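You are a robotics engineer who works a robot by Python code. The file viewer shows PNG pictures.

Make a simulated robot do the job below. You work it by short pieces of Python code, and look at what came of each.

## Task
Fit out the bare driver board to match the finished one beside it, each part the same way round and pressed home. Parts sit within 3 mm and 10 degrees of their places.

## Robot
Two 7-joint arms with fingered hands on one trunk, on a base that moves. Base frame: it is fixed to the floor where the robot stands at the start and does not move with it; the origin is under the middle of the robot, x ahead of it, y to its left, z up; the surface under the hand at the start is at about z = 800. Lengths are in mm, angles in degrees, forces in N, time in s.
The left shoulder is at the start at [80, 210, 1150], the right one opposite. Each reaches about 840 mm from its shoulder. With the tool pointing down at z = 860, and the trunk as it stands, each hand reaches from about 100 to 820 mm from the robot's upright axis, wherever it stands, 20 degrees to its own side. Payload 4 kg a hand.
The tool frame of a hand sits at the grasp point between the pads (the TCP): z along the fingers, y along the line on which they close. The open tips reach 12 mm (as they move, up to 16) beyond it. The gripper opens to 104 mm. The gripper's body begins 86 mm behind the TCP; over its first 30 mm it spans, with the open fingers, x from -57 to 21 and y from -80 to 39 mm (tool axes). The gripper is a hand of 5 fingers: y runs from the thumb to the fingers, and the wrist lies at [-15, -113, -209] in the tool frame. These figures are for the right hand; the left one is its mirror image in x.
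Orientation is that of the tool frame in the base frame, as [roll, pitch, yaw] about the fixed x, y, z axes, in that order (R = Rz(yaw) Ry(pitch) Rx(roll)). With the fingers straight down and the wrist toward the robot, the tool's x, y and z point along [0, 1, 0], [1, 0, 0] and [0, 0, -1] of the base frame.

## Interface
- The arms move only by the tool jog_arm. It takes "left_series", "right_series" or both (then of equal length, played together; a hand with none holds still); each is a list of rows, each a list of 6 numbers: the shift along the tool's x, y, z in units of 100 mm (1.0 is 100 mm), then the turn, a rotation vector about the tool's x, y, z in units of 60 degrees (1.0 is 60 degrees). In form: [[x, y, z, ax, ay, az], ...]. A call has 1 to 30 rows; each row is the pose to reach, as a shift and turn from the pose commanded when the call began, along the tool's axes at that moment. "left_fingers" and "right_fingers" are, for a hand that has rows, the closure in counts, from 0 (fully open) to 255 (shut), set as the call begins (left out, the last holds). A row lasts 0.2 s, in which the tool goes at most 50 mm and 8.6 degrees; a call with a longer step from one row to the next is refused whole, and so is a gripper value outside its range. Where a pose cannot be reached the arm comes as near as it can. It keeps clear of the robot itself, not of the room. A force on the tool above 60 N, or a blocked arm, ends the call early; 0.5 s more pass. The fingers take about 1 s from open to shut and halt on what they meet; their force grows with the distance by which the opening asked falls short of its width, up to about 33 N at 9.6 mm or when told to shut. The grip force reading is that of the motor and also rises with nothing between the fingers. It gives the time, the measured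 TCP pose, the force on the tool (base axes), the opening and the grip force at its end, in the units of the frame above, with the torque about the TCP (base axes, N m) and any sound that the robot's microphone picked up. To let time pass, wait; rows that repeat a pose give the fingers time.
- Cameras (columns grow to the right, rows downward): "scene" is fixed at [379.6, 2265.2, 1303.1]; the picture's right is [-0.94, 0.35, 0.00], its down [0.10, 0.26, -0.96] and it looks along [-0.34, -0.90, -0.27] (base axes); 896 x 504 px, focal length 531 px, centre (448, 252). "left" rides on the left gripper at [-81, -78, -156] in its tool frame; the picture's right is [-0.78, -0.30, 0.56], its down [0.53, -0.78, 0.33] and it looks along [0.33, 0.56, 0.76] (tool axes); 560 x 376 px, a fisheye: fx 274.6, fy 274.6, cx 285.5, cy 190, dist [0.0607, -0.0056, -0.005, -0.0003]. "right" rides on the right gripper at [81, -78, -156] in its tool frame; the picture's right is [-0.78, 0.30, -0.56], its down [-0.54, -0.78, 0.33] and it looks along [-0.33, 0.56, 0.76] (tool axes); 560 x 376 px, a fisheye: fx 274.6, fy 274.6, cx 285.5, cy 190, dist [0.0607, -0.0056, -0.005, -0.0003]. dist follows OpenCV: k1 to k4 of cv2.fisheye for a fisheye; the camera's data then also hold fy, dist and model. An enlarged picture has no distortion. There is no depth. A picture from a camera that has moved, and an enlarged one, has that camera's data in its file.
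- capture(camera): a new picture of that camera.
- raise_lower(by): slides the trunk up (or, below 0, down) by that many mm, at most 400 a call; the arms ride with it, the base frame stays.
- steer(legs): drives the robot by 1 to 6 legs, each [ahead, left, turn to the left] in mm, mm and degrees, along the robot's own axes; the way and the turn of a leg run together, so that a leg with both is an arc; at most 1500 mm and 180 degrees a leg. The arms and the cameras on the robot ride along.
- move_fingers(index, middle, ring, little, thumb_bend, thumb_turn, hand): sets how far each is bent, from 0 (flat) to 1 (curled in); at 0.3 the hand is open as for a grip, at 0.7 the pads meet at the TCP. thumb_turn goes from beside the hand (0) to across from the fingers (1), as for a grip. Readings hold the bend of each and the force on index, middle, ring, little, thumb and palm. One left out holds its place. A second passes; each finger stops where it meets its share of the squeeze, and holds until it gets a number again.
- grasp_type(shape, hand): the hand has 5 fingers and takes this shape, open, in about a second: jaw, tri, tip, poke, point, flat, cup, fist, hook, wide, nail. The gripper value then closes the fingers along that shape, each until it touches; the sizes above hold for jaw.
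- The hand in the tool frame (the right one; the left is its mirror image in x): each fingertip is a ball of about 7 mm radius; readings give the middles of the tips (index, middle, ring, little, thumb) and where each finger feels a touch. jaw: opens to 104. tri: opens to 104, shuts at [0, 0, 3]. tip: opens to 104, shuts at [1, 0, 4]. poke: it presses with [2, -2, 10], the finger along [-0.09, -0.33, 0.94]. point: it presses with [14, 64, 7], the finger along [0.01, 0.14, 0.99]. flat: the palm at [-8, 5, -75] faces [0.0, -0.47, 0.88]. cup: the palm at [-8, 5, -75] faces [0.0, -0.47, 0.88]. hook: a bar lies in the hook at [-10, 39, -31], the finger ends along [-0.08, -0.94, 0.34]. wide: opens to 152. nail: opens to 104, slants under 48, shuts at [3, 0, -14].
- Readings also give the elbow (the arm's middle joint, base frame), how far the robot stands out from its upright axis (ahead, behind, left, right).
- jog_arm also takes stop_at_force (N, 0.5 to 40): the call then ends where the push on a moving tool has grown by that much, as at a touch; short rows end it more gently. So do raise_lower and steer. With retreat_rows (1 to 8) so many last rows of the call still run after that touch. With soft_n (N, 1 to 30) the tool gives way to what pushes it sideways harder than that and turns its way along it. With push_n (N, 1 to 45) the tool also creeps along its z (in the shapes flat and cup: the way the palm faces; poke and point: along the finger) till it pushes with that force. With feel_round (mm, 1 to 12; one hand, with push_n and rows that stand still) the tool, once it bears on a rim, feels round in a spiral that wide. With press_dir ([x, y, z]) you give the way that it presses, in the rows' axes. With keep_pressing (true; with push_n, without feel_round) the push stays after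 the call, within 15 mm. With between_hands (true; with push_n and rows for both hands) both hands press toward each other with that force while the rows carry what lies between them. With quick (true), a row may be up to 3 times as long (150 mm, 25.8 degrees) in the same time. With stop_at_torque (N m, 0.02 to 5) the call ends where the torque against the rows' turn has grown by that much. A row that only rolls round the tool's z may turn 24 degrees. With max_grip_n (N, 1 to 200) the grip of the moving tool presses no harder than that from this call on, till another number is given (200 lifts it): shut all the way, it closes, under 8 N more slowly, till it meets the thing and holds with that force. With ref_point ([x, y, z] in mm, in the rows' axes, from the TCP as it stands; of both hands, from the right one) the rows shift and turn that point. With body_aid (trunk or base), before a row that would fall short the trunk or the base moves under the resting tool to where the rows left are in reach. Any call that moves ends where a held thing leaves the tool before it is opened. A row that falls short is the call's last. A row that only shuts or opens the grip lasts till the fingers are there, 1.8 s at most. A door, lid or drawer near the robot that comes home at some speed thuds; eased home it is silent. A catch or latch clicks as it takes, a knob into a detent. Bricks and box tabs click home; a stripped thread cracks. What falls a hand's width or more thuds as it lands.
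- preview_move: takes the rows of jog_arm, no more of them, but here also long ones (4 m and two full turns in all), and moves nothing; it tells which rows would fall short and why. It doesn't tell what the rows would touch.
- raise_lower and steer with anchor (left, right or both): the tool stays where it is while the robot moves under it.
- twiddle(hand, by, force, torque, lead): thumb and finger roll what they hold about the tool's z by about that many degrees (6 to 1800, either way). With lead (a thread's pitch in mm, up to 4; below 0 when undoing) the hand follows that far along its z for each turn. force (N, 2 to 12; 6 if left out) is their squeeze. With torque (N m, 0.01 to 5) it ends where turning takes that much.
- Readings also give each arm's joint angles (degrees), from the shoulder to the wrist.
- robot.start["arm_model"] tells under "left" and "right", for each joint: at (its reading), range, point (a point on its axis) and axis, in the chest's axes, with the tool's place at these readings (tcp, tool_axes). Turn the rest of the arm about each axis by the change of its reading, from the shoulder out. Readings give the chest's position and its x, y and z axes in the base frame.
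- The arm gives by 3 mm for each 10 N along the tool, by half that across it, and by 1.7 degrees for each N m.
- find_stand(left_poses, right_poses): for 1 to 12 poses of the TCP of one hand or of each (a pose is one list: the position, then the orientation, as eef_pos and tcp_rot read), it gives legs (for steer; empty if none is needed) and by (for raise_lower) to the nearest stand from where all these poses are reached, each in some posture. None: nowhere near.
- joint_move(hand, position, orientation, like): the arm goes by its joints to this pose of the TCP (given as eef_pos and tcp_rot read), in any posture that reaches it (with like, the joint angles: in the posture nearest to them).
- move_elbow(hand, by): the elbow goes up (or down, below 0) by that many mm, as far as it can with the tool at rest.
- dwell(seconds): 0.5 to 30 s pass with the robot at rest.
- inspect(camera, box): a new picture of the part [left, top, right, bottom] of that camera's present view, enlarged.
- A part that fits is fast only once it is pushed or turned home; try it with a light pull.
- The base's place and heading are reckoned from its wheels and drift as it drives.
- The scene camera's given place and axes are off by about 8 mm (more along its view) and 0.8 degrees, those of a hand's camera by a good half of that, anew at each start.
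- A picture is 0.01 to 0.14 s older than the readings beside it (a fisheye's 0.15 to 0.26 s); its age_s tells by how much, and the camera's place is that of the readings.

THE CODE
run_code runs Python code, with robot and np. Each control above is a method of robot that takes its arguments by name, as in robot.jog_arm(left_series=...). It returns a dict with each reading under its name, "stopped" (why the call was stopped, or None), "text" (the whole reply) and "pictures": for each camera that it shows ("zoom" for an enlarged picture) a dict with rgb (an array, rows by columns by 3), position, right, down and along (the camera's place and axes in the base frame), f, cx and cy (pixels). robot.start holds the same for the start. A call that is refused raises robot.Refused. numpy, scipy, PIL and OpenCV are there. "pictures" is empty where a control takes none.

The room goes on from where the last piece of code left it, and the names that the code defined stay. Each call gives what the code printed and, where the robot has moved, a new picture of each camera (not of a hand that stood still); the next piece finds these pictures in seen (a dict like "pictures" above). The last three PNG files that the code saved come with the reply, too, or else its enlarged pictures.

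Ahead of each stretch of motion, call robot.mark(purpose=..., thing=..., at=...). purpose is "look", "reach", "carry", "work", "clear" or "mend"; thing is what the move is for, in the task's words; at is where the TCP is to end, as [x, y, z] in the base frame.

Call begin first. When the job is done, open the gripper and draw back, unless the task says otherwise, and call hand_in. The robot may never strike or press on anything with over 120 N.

Request:
begin()

```text
The code runs in /workdir/runs/start0.
time: 0.0
left_eef_pos: [419.2, 325.8, 1081.0]
left_tcp_rot: [-180.0, 0.1, 90.0]
left_force: [0.1, 0.1, 0.1]
left_wrist_torque: [-0.01, -0.01, -0.04]
left_gripper_width: 104.0
left_gripper_force: 0.1
left_shape: jaw
left_bend: [0.3, 0.3, 0.3, 0.3, 0.3, 0.97]
left_finger forces: [0.1, 0.0, 0.0, 0.0, 0.0, 0.0]
left_fingertips: [[-6.0, 57.6, 3.4], [11.4, 59.4, 4.1], [28.5, 59.3, -0.1], [42.7, 56.6, -18.6], [0.2, -59.2, 2.1]]
left_joint angles: [63.5, 71.8, -34.9, 113.9, 66.3, -115.3, 24.0]
left_elbow: [194.2, 466.0, 1040.6]
right_eef_pos: [506.4, -107.2, 1018.9]
right_tcp_rot: [-179.8, -0.1, 90.0]
right_force: [-0.2, -0.4, -0.1]
right_wrist_torque: [-0.02, -0.01, 0.02]
right_gripper_width: 103.5
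right_gripper_force: 0.1
right_shape: jaw
right_bend: [0.3, 0.3, 0.3, 0.3, 0.3, 0.97]
right_finger forces: [0.1, 0.0, 0.0, 0.1, 0.0, 0.0]
right_fingertips: [[5.8, 58.5, 3.1], [-10.4, 59.1, 4.5], [-27.9, 59.0, 0.2], [-43.1, 56.8, -19.1], [0.3, -58.5, 1.8]]
right_joint angles: [-33.2, 53.6, 21.6, 105.6, -28.6, -115.2, -7.9]
right_elbow: [272.8, -75.2, 955.5]
trunk travel left (down, up): [-525.0, 315.0]
robot x, y, heading: [-3.1, -0.0, -0.0]
stands out: [582.0, 270.0, 541.0, 298.0]
chest position: [3.3, 1.3, 1149.4]
chest axes: [[1.0, 0.0, -0.0024], [0.0, 1.0, -0.0013], [0.0024, 0.0013, 1.0]]
at 0 s; pictures: scene, right, left
```

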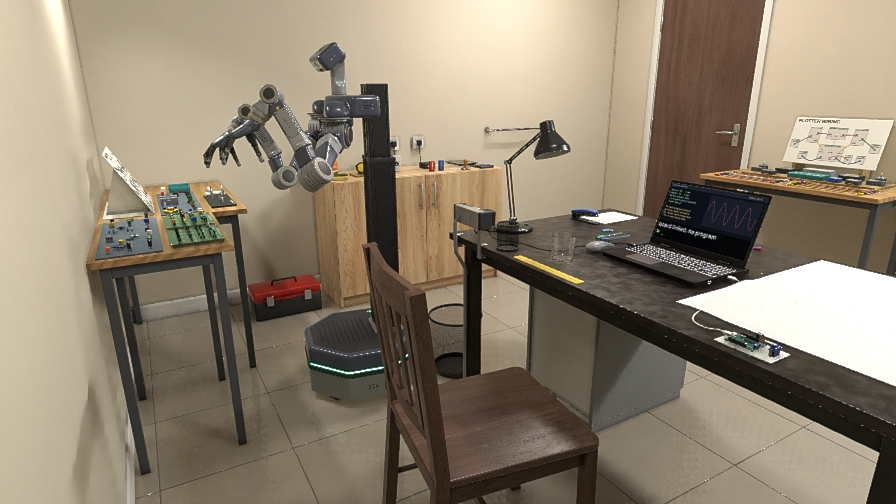

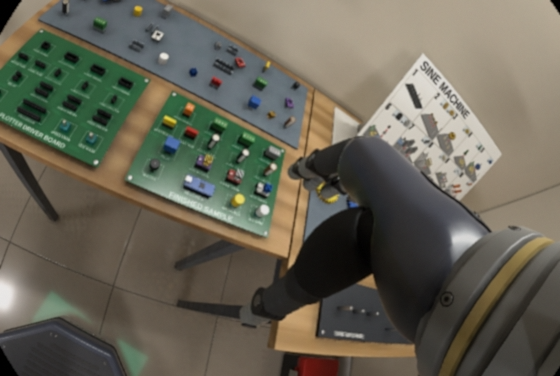

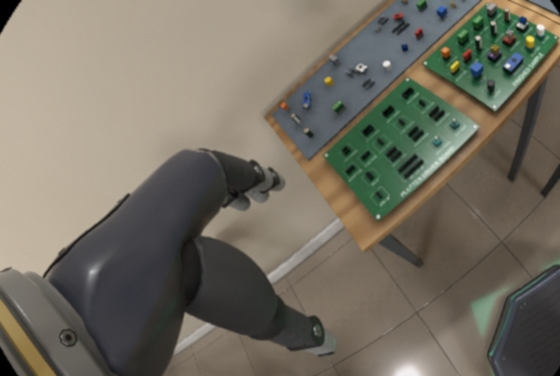

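```python
print(robot.start.keys())
for k,v in robot.start['pictures'].items():
    print(k,{a:(b if a!='rgb' else b.shape) for a,b in v.items()})
print(robot.start['arm_model'])
r1=robot.inspect(camera='right',box=[110,80,300,240])
r2=robot.inspect(camera='right',box=[0,20,160,180])
r3=robot.inspect(camera='scene',box=[70,140,260,280])
print(r1['text'])
print({a:(b if a!='rgb' else b.shape) for a,b in r1['pictures']['zoom'].items()})
```

```text
dict_keys(['stopped', 'text', 'time', 'left_eef_pos', 'left_tcp_rot', 'left_force', 'left_wrist_torque', 'left_gripper_width', 'left_gripper_force', 'left_shape', 'left_bend', 'left_finger forces', 'left_fingertips', 'left_joint angles', 'left_elbow', 'right_eef_pos', 'right_tcp_rot', 'right_force', 'right_wrist_torque', 'right_gripper_width', 'right_gripper_force', 'right_shape', 'right_bend', 'right_finger forces', 'right_fingertips', 'right_joint angles', 'right_elbow', 'trunk travel left (down, up)', 'robot x, y, heading', 'stands out', 'chest position', 'chest axes', 'pictures', 'arm_model'])
scene {'position': array([ 379.6, 2265.2, 1303.1]), 'right': array([-0.9359,  0.3523,  0.    ]), 'down': array([ 0.0966,  0.2567, -0.9616]), 'along': array([-0.3387, -0.9   , -0.2743]), 'f': 530.7, 'cx': 448.0, 'cy': 252.0, 'age_s': 0.109, 'rgb': (504, 896, 3)}
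right {'position': array([ 428.5,  -27.2, 1174.4]), 'right': array([ 0.2961, -0.7761,  0.5567]), 'down': array([-0.7773, -0.5345, -0.3317]), 'along': array([ 0.555 , -0.3345, -0.7616]), 'f': 274.6, 'cx': 285.5, 'cy': 190.0, 'fy': 274.6, 'dist': array([ 0.0607, -0.0056, -0.005 , -0.0003]), 'model': 'fisheye', 'age_s': 0.191, 'rgb': (376, 560, 3)}
left {'position': array([ 339.6,  243. , 1238. ]), 'right': array([-0.2961, -0.7769, -0.5557]), 'down': array([-0.7768,  0.5344, -0.3333]), 'along': array([ 0.5559,  0.333 , -0.7617]), 'f': 274.6, 'cx': 285.5, 'cy': 190.0, 'fy': 274.6, 'dist': array([ 0.0607, -0.0056, -0.005 , -0.0003]), 'model': 'fisheye', 'age_s': 0.178, 'rgb': (376, 560, 3)}
{'left': {'at': [63.51, 71.78, -34.86, 113.88, 66.33, -115.35, 23.96], 'range': [[-107.0, 107.0], [-66.0, 124.0], [-147.0, 147.0], [2.0, 147.0], [-164.0, 164.0], [-115.0, 115.0], [-172.0, 172.0]], 'point': [[77.1, 208.5, 70.5], [77.2, 208.6, 0.5], [115.4, 285.1, -27.4], [192.1, 464.2, -108.3], [217.5, 413.6, -28.3], [298.9, 338.4, 143.0], [341.2, 338.5, 87.3]], 'axis': [[-0.0024, -0.0013, 1.0], [0.895, -0.446, 0.0016], [-0.4244, -0.8505, 0.3106], [0.6561, -0.5253, -0.5419], [-0.3989, 0.3683, -0.8398], [-0.3233, -0.9135, -0.247], [-0.6048, -0.0013, 0.7964]], 'slides': [False, False, False, False, False, False, False], 'tcp': [413.1, 323.8, -65.8], 'tool_axes': [[-0.0001, 1.0, 0.0015], [1.0, 0.0001, 0.0037], [0.0037, 0.0015, -1.0]]}, 'right': {'at': [-33.18, 53.6, 21.59, 105.58, -28.57, -115.23, -7.86], 'range': [[-107.0, 107.0], [-66.0, 124.0], [-147.0, 147.0], [2.0, 147.0], [-164.0, 164.0], [-115.0, 115.0], [-172.0, 172.0]], 'point': [[77.1, -211.5, 70.0], [77.2, -211.4, 0.0], [138.0, -171.7, -53.2], [266.5, -78.9, -192.4], [293.7, -99.4, -100.4], [386.7, -124.9, 79.4], [429.1, -124.8, 23.6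]], 'axis': [[0.0024, 0.0013, -1.0], [0.5473, -0.8369, 0.0003], [0.675, 0.4412, -0.5913], [0.3268, -0.8974, -0.2965], [0.4559, -0.1251, 0.8812], [-0.1088, -0.9905, -0.0844], [0.6047, 0.0014, -0.7964]], 'slides': [False, False, False, False, False, False, False], 'tcp': [501.0, -109.6, -129.4], 'tool_axes': [[-0.0001, 1.0, 0.0017], [1.0, 0.0001, 0.0037], [0.0037, 0.0017, -1.0]]}}
2.50 times; it has an f, cx and cy of its own
{'position': array([ 428.5,  -27.2, 1174.4]), 'right': array([ 0.2961, -0.7761,  0.5567]), 'down': array([-0.7773, -0.5345, -0.3317]), 'along': array([ 0.555 , -0.3345, -0.7616]), 'f': 685.2, 'cx': 521.8, 'cy': 372.3, 'age_s': 0.191, 'rgb': (560, 560, 3)}
at 0 s; pictures: 002_zoom.png, 003_zoom.png, 004_zoom.png
```

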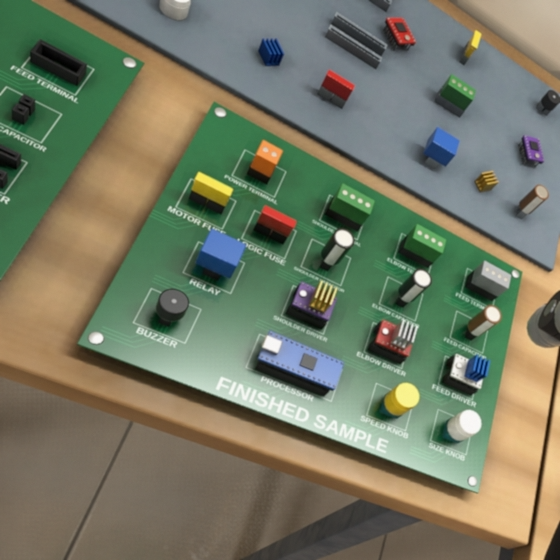

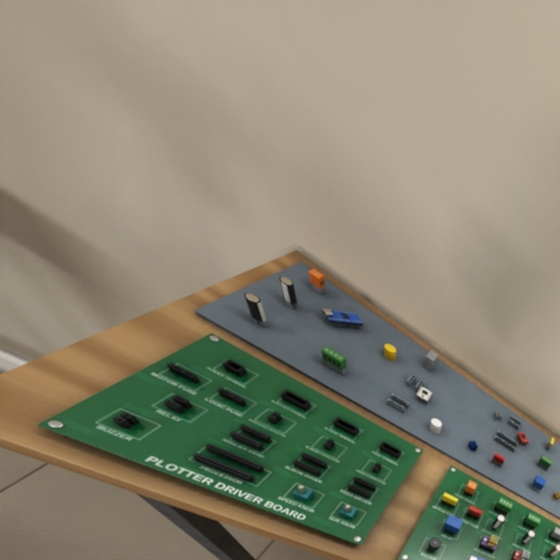

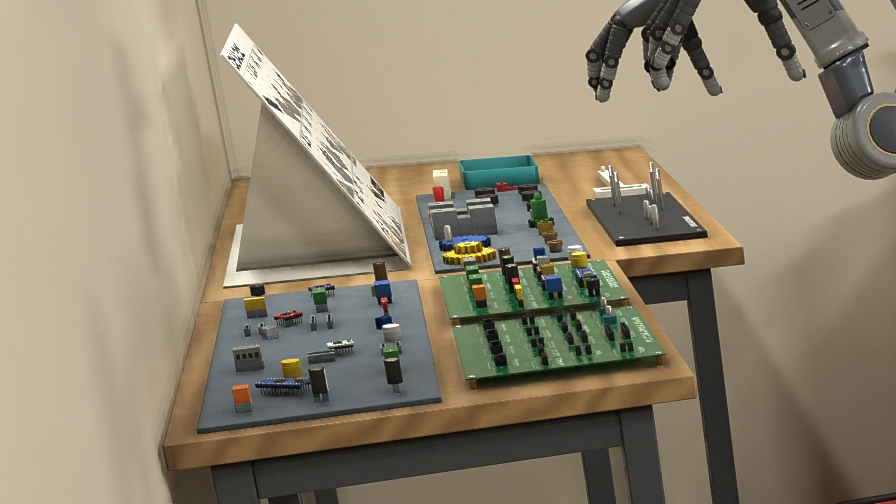

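```python
import cv2, pickle, os
from PIL import Image
from scipy.spatial.transform import Rotation as Rot
def Z(cam,box):
    r=robot.inspect(camera=cam,box=[int(b) for b in box])
    return r['pictures']['zoom']
def save(im,name,scale=1):
    if isinstance(im,dict): im=im['rgb']
    im=np.ascontiguousarray(im)
    if scale!=1: im=cv2.resize(im,None,fx=scale,fy=scale,interpolation=cv2.INTER_CUBIC)
    Image.fromarray(im).save(name)
zs={}
zs['s1']=Z('right',[140,90,220,170])
zs['s2']=Z('right',[205,115,290,200])
zs['s3']=Z('right',[180,160,280,235])
for k in zs: print(zs[k]['rgb'].shape, zs[k]['f'])
for k in zs: save(zs[k],k+'.png',1.6)
```

```text
(560, 560, 3) 1571.4
(560, 560, 3) 1731.2
(560, 560, 3) 1458.9
at 0 s; pictures: s1.png, s2.png, s3.png
```

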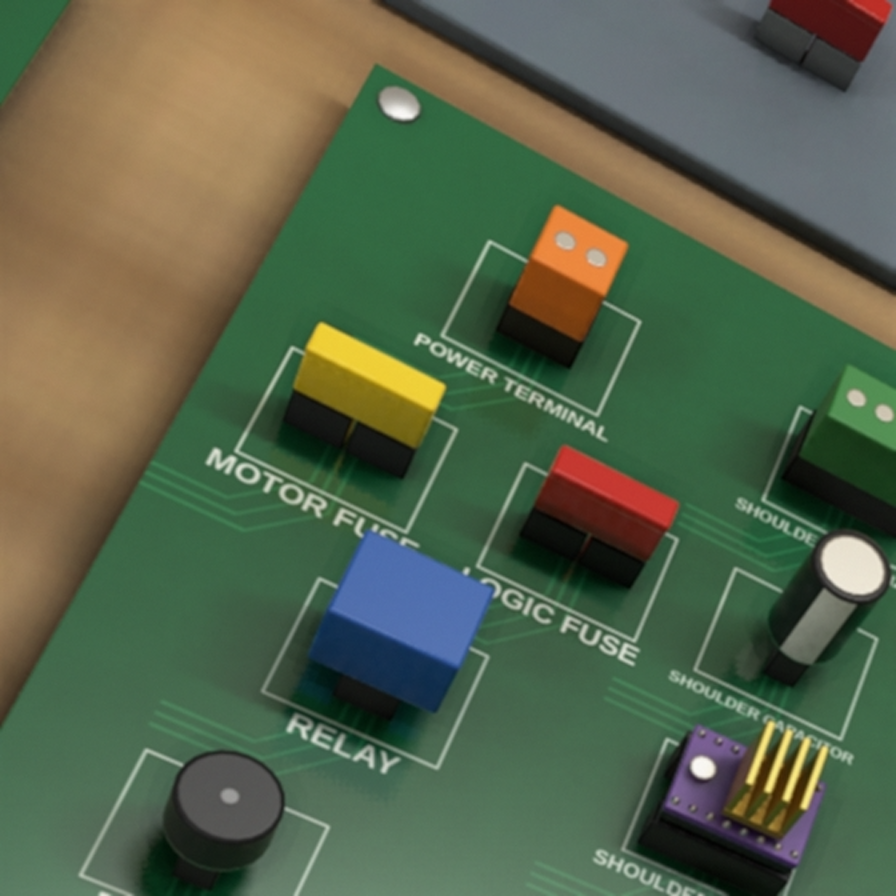

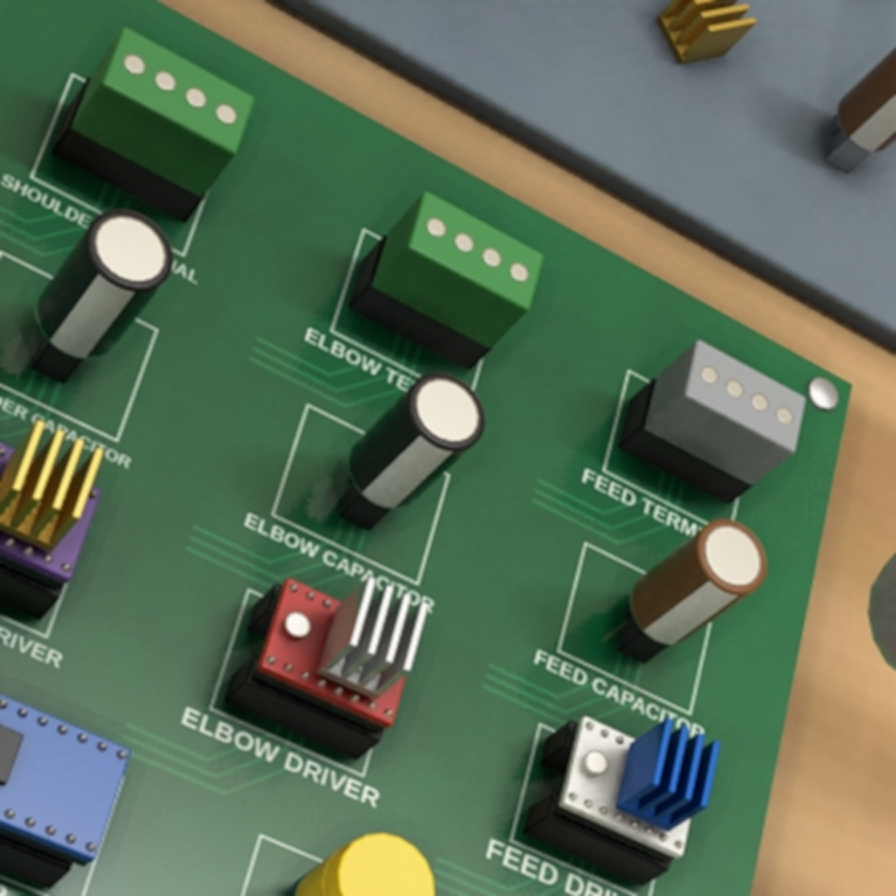

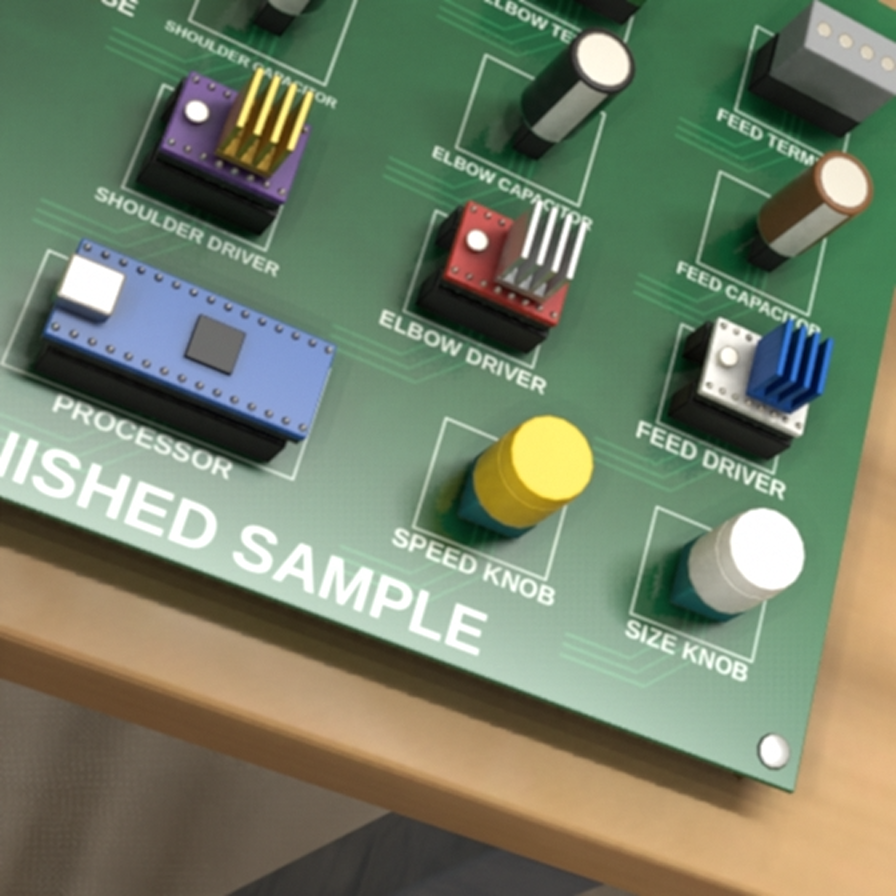

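```python
zs['m1']=Z('right',[230,50,315,135])
zs['m2']=Z('right',[175,25,260,110])
zs['m3']=Z('right',[110,0,195,75])
for k in ['m1','m2','m3']: save(zs[k],k+'.png',1.6)
```

```text
at 0 s; pictures: m1.png, m2.png, m3.png
```

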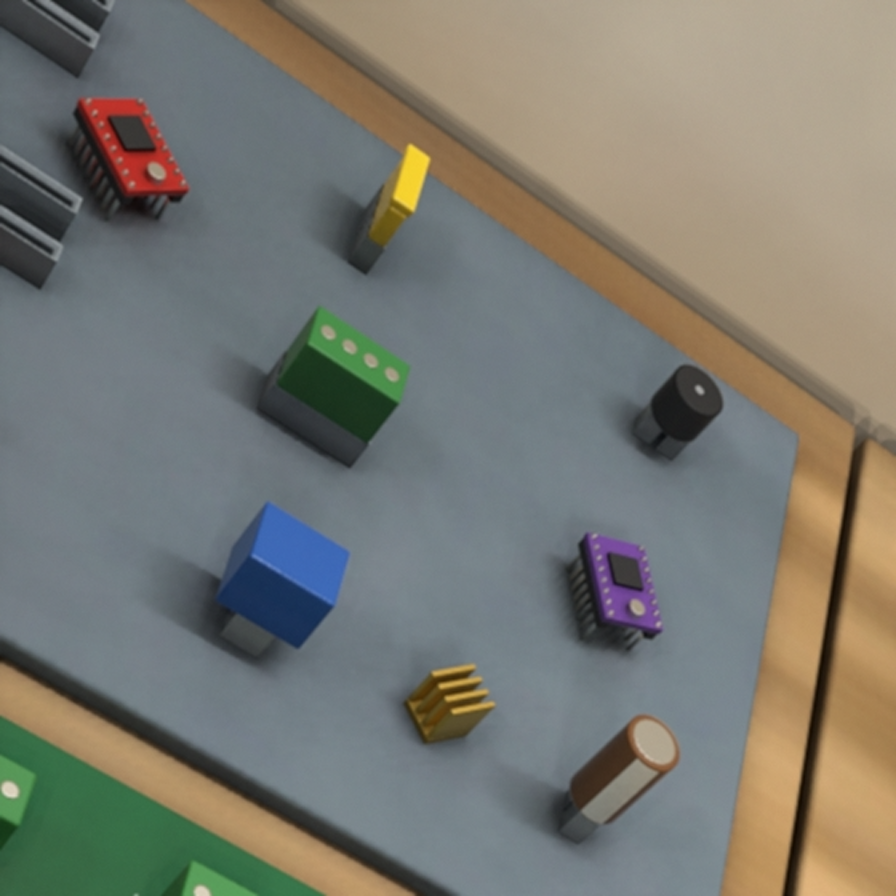

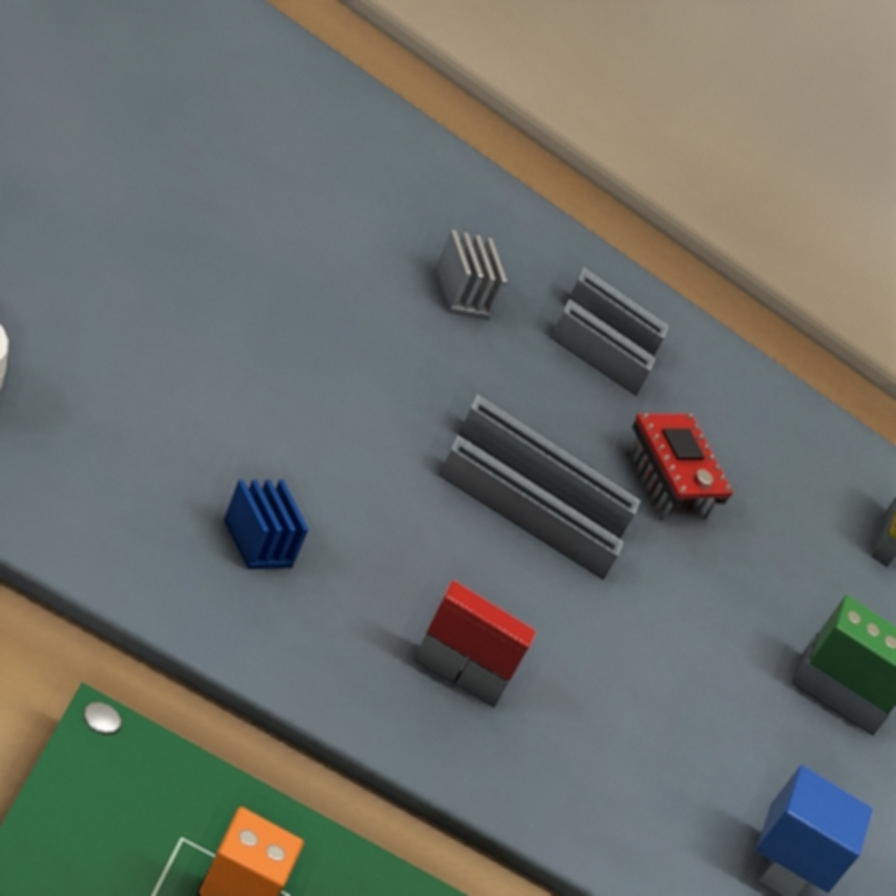

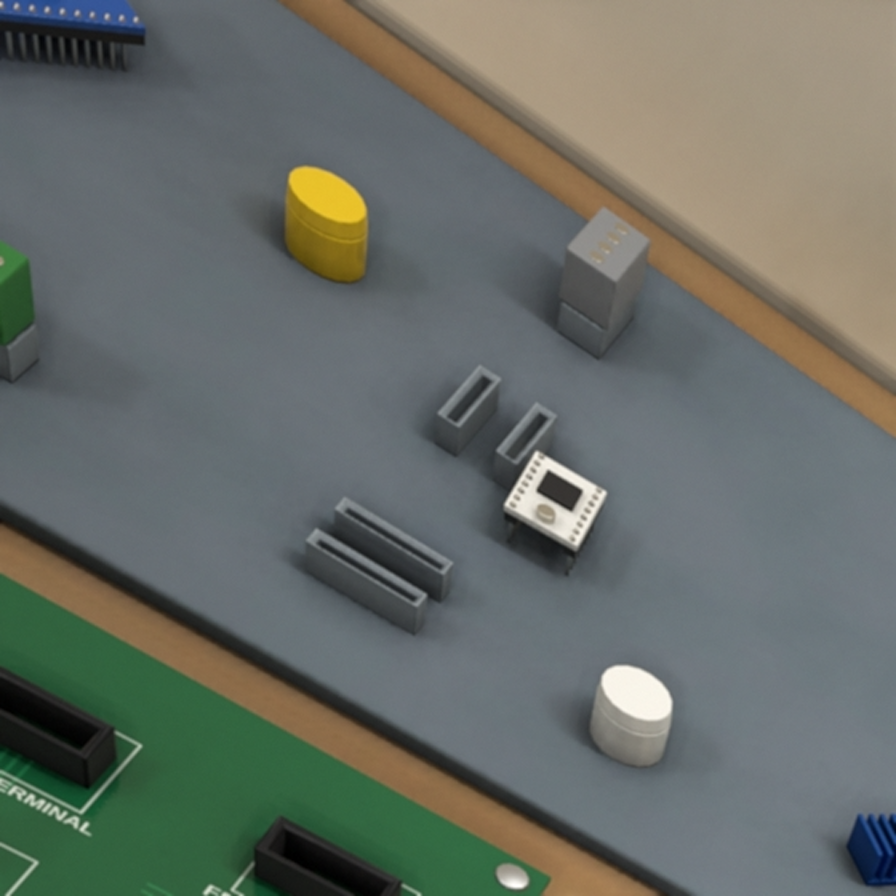

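```python
zs['l1']=Z('left',[270,65,355,150])
zs['l2']=Z('left',[325,25,410,110])
zs['l3']=Z('left',[325,75,480,220])
for k in ['l1','l2','l3']: save(zs[k],k+'.png',1.6)
```

```text
at 0 s; pictures: l1.png, l2.png, l3.png
```

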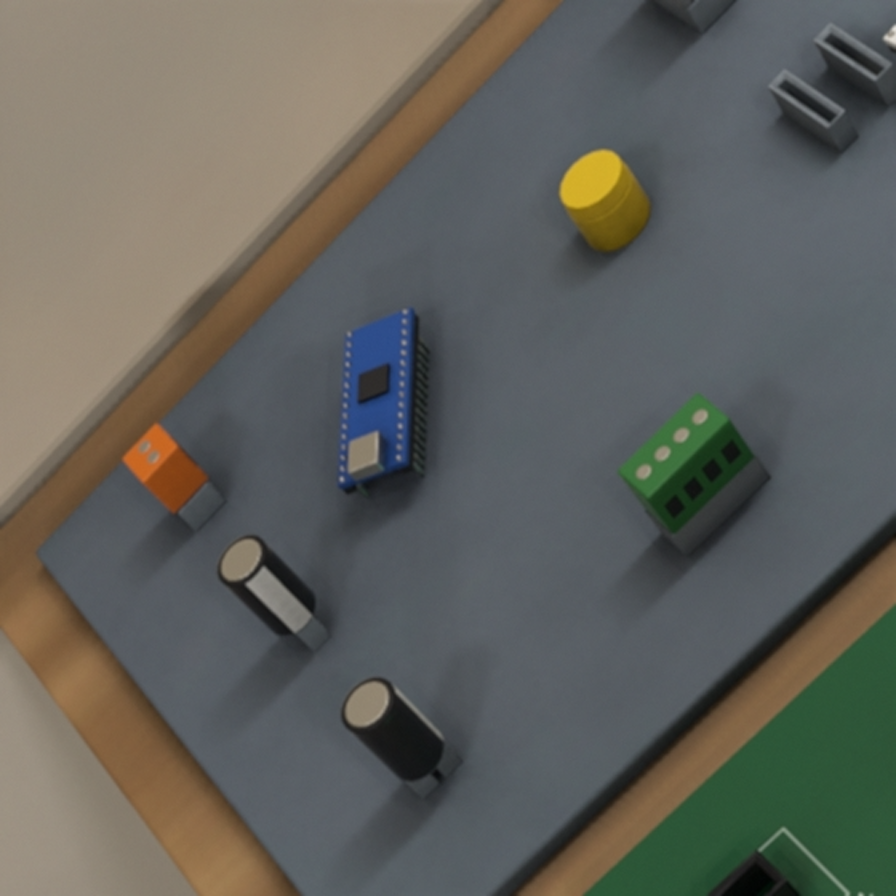

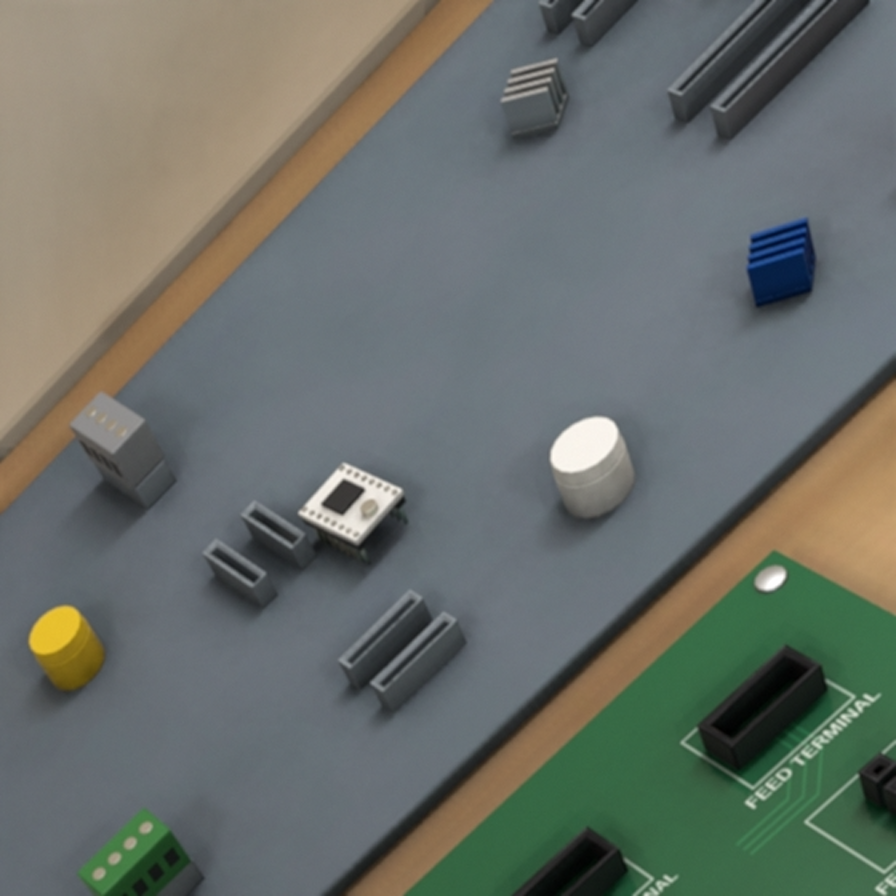

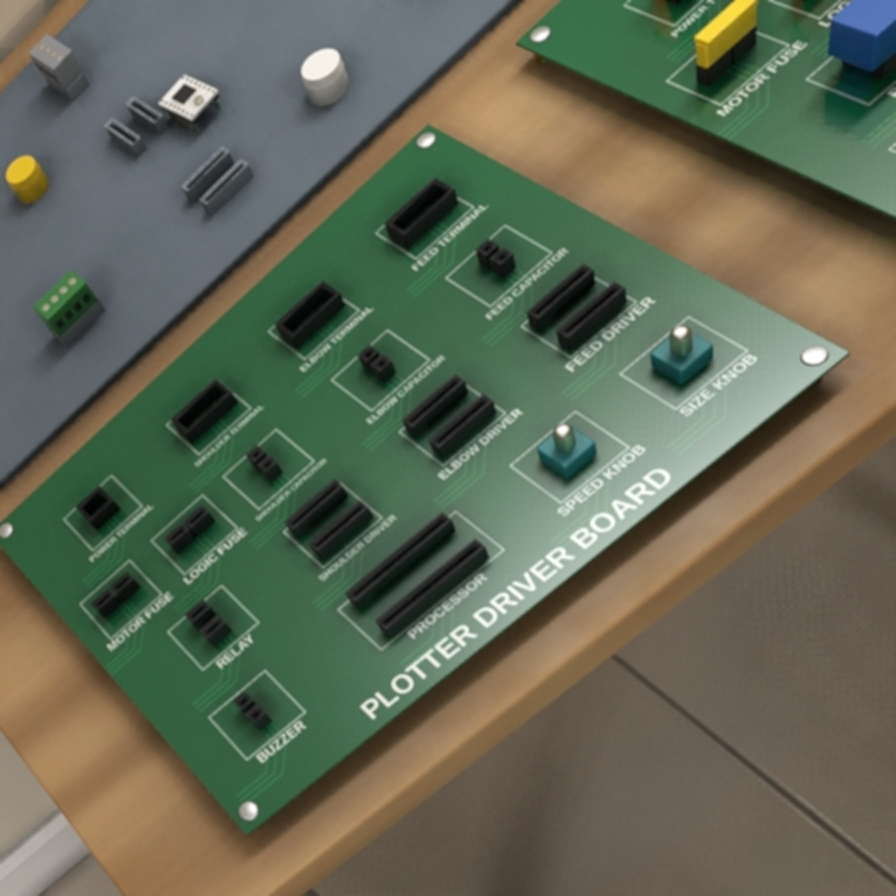

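```python
zs['b1']=Z('left',[325,130,395,200])
zs['b2']=Z('left',[380,80,450,150])
zs['b3']=Z('left',[375,125,460,195])
for k in ['b1','b2','b3']: save(zs[k],k+'.png',1.6)
```

```text
at 0 s; pictures: b1.png, b2.png, b3.png
```

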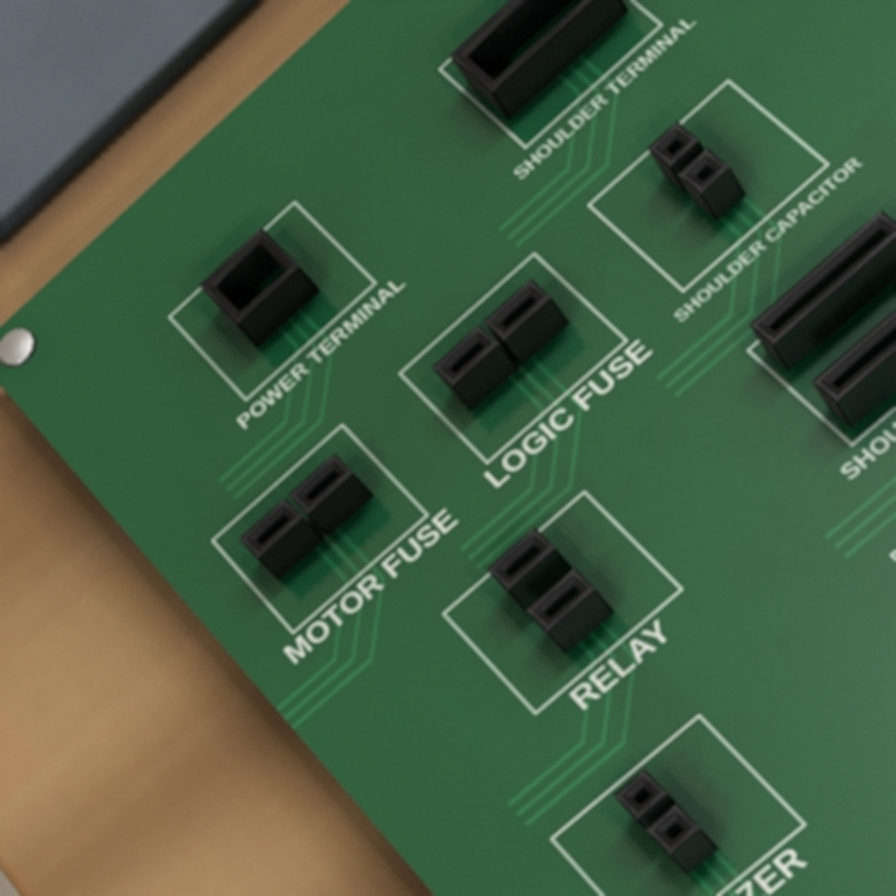

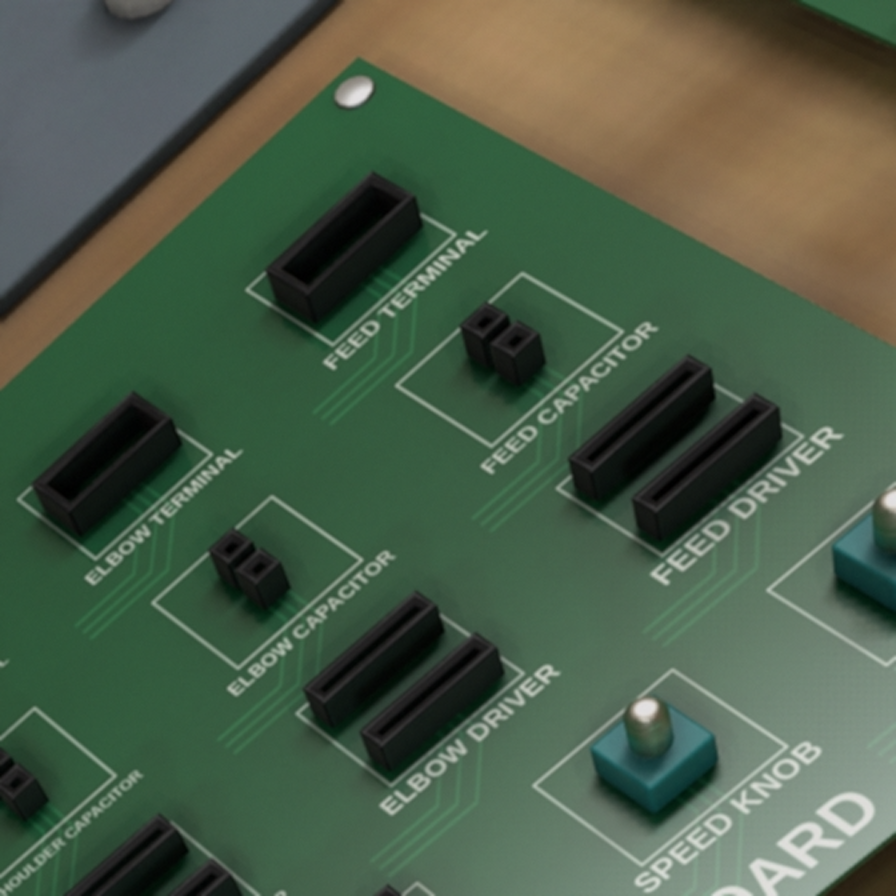

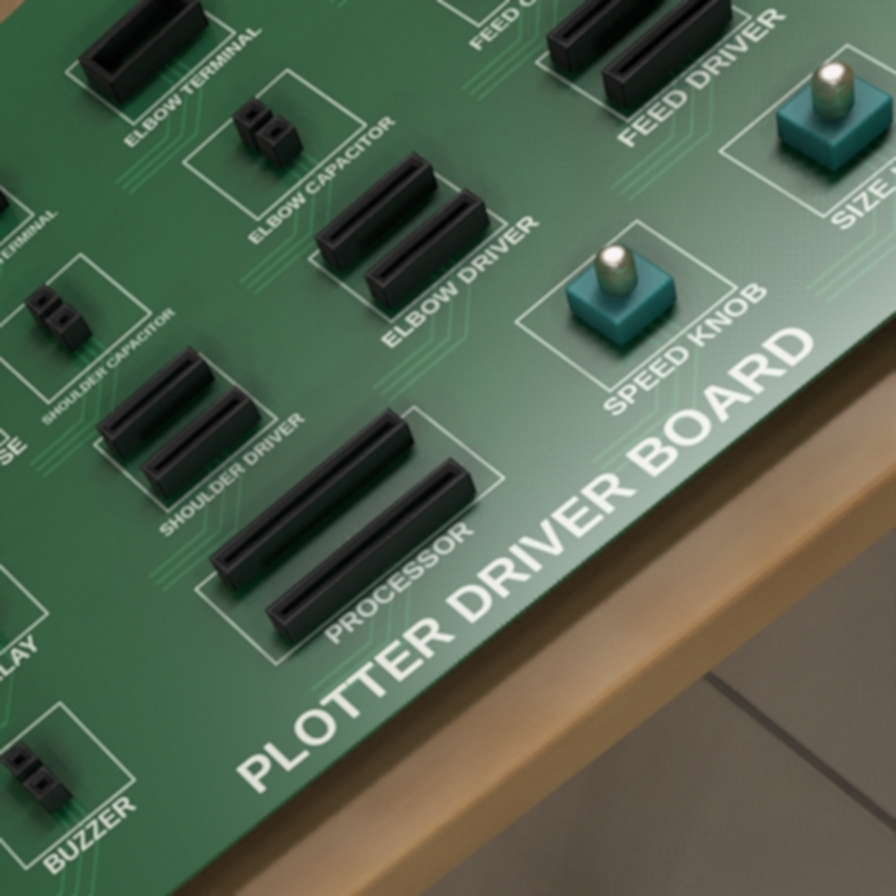

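```python
zs['c1']=Z('scene',[100,205,175,260])
zs['c2']=Z('scene',[155,195,230,255])
zs['c3']=Z('left',[440,5,555,110])
for k in ['c1','c2','c3']: save(zs[k],k+'.png',1.3); print(zs[k]['rgb'].shape, zs[k]['f'])
```

```text
(504, 896, 3) 4863.2
(504, 896, 3) 4457.9
(560, 560, 3) 308.3
at 0 s; pictures: c1.png, c2.png, c3.png
```

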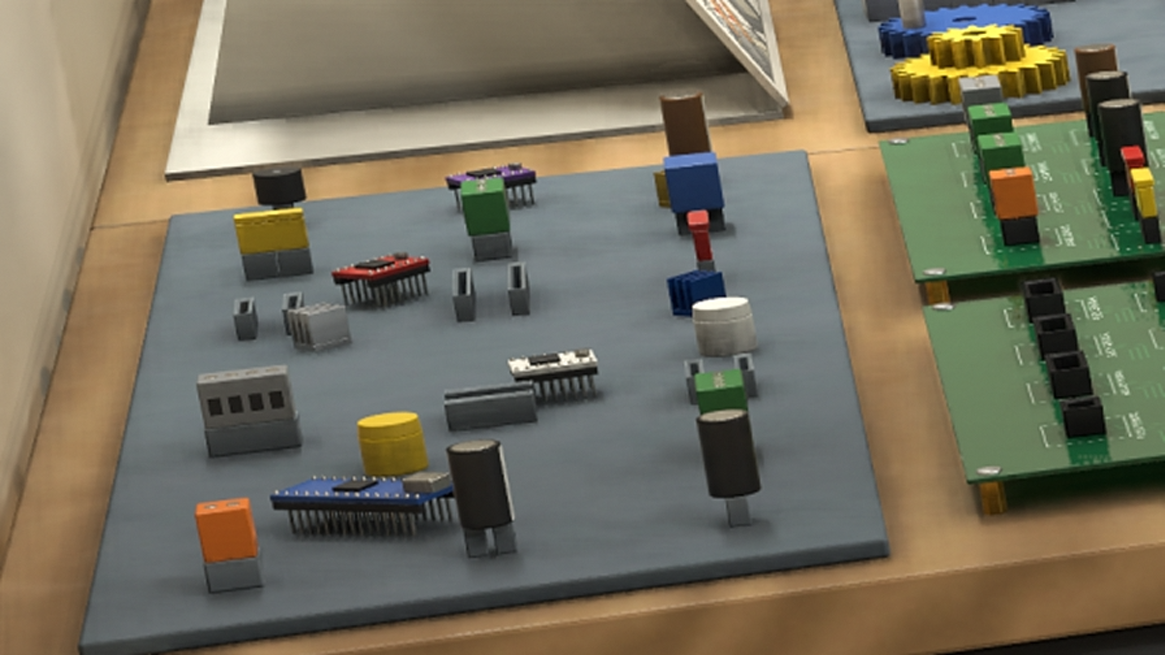

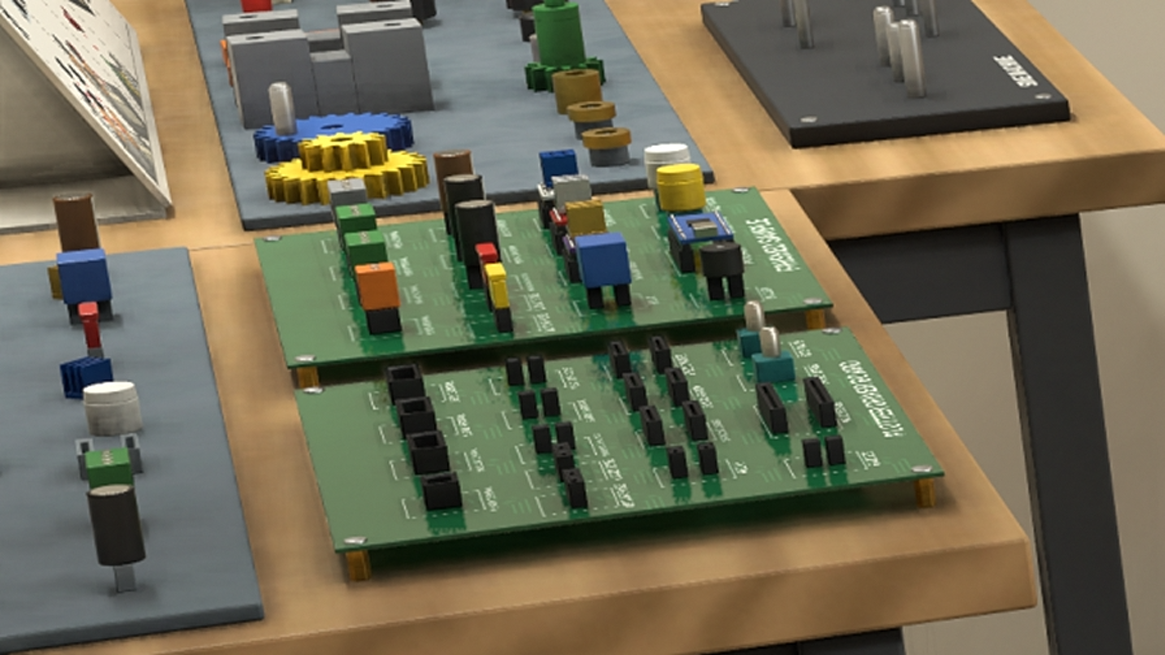

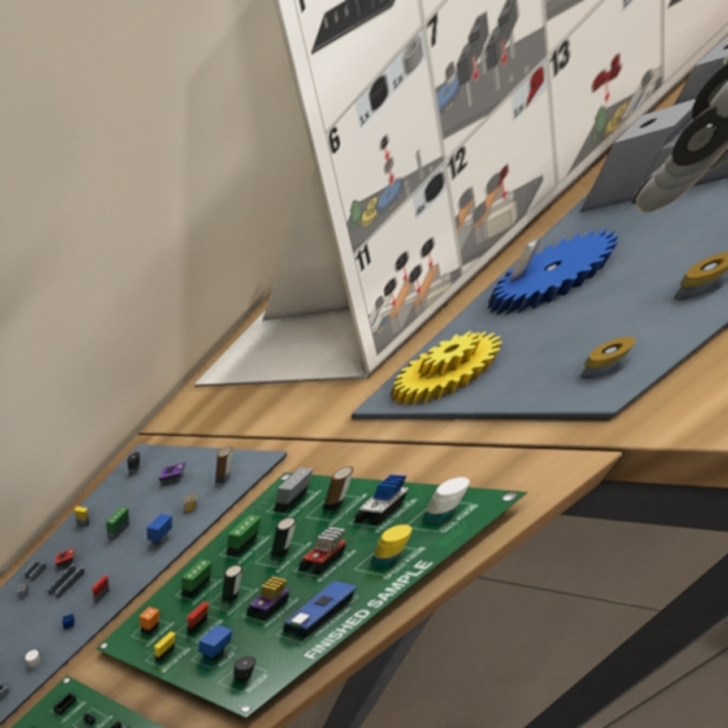

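```python
lib = r'''
import numpy as np, cv2
from PIL import Image
from scipy.spatial.transform import Rotation as Rot
def camR(p):
    M=np.array([p['right'],p['down'],p['along']],float)
    u,s,vt=np.linalg.svd(M); return u@vt
def proj(p,P):
    P=np.asarray(P,float); c=(P-p['position'])@camR(p).T
    if p.get('model')=='fisheye':
        r=np.hypot(c[...,0],c[...,1]); th=np.arctan2(r,c[...,2]); k=p['dist']
        td=th*(1+k[0]*th**2+k[1]*th**4+k[2]*th**6+k[3]*th**8)
        s=td/np.maximum(r,1e-9)
        return np.stack([p['cx']+p['f']*s*c[...,0],p['cy']+p['f']*s*c[...,1]],-1)
    return np.stack([p['cx']+p['f']*c[...,0]/c[...,2],p['cy']+p['f']*c[...,1]/c[...,2]],-1)
def ray(p,uv):
    uv=np.asarray(uv,float)
    x=(uv[...,0]-p['cx'])/p['f']; y=(uv[...,1]-p['cy'])/p['f']
    if p.get('model')=='fisheye':
        td=np.hypot(x,y); th=td.copy(); k=p['dist']
        for i in range(20): th=td/(1+k[0]*th**2+k[1]*th**4+k[2]*th**6+k[3]*th**8)
        s=np.sin(th)/np.maximum(td,1e-9); c=np.stack([x*s,y*s,np.cos(th)],-1)
    else:
        c=np.stack([x,y,np.ones_like(x)],-1); c=c/np.linalg.norm(c,axis=-1,keepdims=True)
    return c@camR(p)
def onz(p,uv,z):
    d=ray(p,uv); t=(z-p['position'][2])/d[...,2]
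    return p['position']+d*np.asarray(t)[...,None]
def tri(obs):
    A=np.zeros((3,3));b=np.zeros(3);L=[]
    for p,uv in obs:
        d=ray(p,uv);M=np.eye(3)-np.outer(d,d);A+=M;b+=M@p['position'];L.append((M,p['position']))
    X=np.linalg.solve(A,b); return X,[round(float(np.linalg.norm(M@(X-o))),2) for M,o in L]
def ortho(pics,x0,x1,y0,y1,z,s):
    # up = +x, left = +y ; s px per mm
    if isinstance(pics,dict): pics=[pics]
    H=int((x1-x0)*s);W=int((y1-y0)*s)
    v,u=np.mgrid[0:H,0:W]
    P=np.stack([x1-(v+.5)/s,y1-(u+.5)/s,np.full(u.shape,float(z))],-1)
    out=np.zeros((H,W,3),np.uint8);best=np.zeros((H,W))
    for p in pics:
        uv=proj(p,P).astype(np.float32);h,w=p['rgb'].shape[:2]
        m=np.minimum(np.minimum(uv[...,0],w-uv[...,0]),np.minimum(uv[...,1],h-uv[...,1]))
        m=np.where(((P-p['position'])@np.asarray(p['along']))>0,m,-1)
        sc=np.where(m>1,p['f']*(1+0.001*np.minimum(m,100)),0)
        im=cv2.remap(p['rgb'],uv[...,0]-.5,uv[...,1]-.5,cv2.INTER_CUBIC)
        k=sc>best; out[k]=im[k];best[k]=sc[k]
    return out
def grid(im,x0,x1,y0,y1,s,step=20):
    im=im.copy()
    for x in np.arange(np.ceil(x0/step)*step,x1,step):
        v=int((x1-x)*s);cv2.line(im,(0,v),(12,v),(255,255,0),1);cv2.putText(im,str(int(x)),(14,v+4),0,.4,(255,255,0),1)
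    for y in np.arange(np.ceil(y0/step)*step,y1,step):
        u=int((y1-y)*s);cv2.line(im,(u,0),(u,12),(255,255,0),1);cv2.putText(im,str(int(y)),(u-12,24),0,.4,(255,255,0),1)
    return im
'''
open('lib.py','w').write(lib); exec(lib)
S=robot.start['pictures']
def tiles(cam,view,x0,x1,y0,y1,z,step=70,sz=90):
    xs=np.arange(x0,x1+1,10);ys=np.arange(y0,y1+1,10)
    P=np.array([[x,y,z] for x in xs for y in ys]);uv=proj(view,P)
    H,W=view['rgb'].shape[:2]
    ok=(uv[:,0]>0)&(uv[:,0]<W)&(uv[:,1]>0)&(uv[:,1]<H)
    cells=set((int(u//step),int(v//step)) for u,v in uv[ok]);out=[]
    for i,j in sorted(cells):
        l=max(0,min(W-sz,i*step-(sz-step)//2));t=max(0,min(H-sz,j*step-(sz-step)//2))
        out.append(Z(cam,[l,t,l+sz,t+sz]))
    return out
print(onz(S['right'],np.array([[173,97],[281,148],[266,232],[130,178],[42,33],[145,79],[96,163]]),812))
print(onz(S['left'],np.array([[329,156],[409,82],[475,126],[378,216]]),812))
print(onz(S['left'],np.array([[272,116],[308,160]]),804),onz(S['right'],np.array([[307,85],[299,146]]),804))
```

```text
[[ 718.13192398   57.31271669  812.        ]
 [ 765.76617113 -147.76155118  812.        ]
 [ 604.47885326 -180.80450839  812.        ]
 [ 563.94756862   30.5257876   812.        ]
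 [ 674.94103989  315.16224644  812.        ]
 [ 715.9057555   113.25297208  812.        ]
 [ 554.65438486   80.29499903  812.        ]]
[[658.56210436 317.5775722  812.        ]
 [695.81532856 105.51537794 812.        ]
 [540.38914624  74.33421756 812.        ]
 [501.96258126 292.37998659 812.        ]]
[[869.82491211 395.03751957 804.        ]
 [686.86248131 361.4069883  804.        ]] [[ 992.89929135 -144.35141075  804.        ]
 [ 806.92951493 -183.2411821   804.        ]]
at 0 s; pictures: none, as the robot has not moved
```

```python
TR=tiles('right',S['right'],490,1000,-200,420,805)
TL=tiles('left',S['left'],490,1000,-200,420,805)
print(len(TR),len(TL))
ext=(480,1000,-220,440)
save(grid(ortho(TR,*ext,815,2),*ext,2),'oR.png')
save(grid(ortho(TL,*ext,815,2),*ext,2),'oL.png')
```

```text
21 16
at 0 s; pictures: oR.png, oL.png
```

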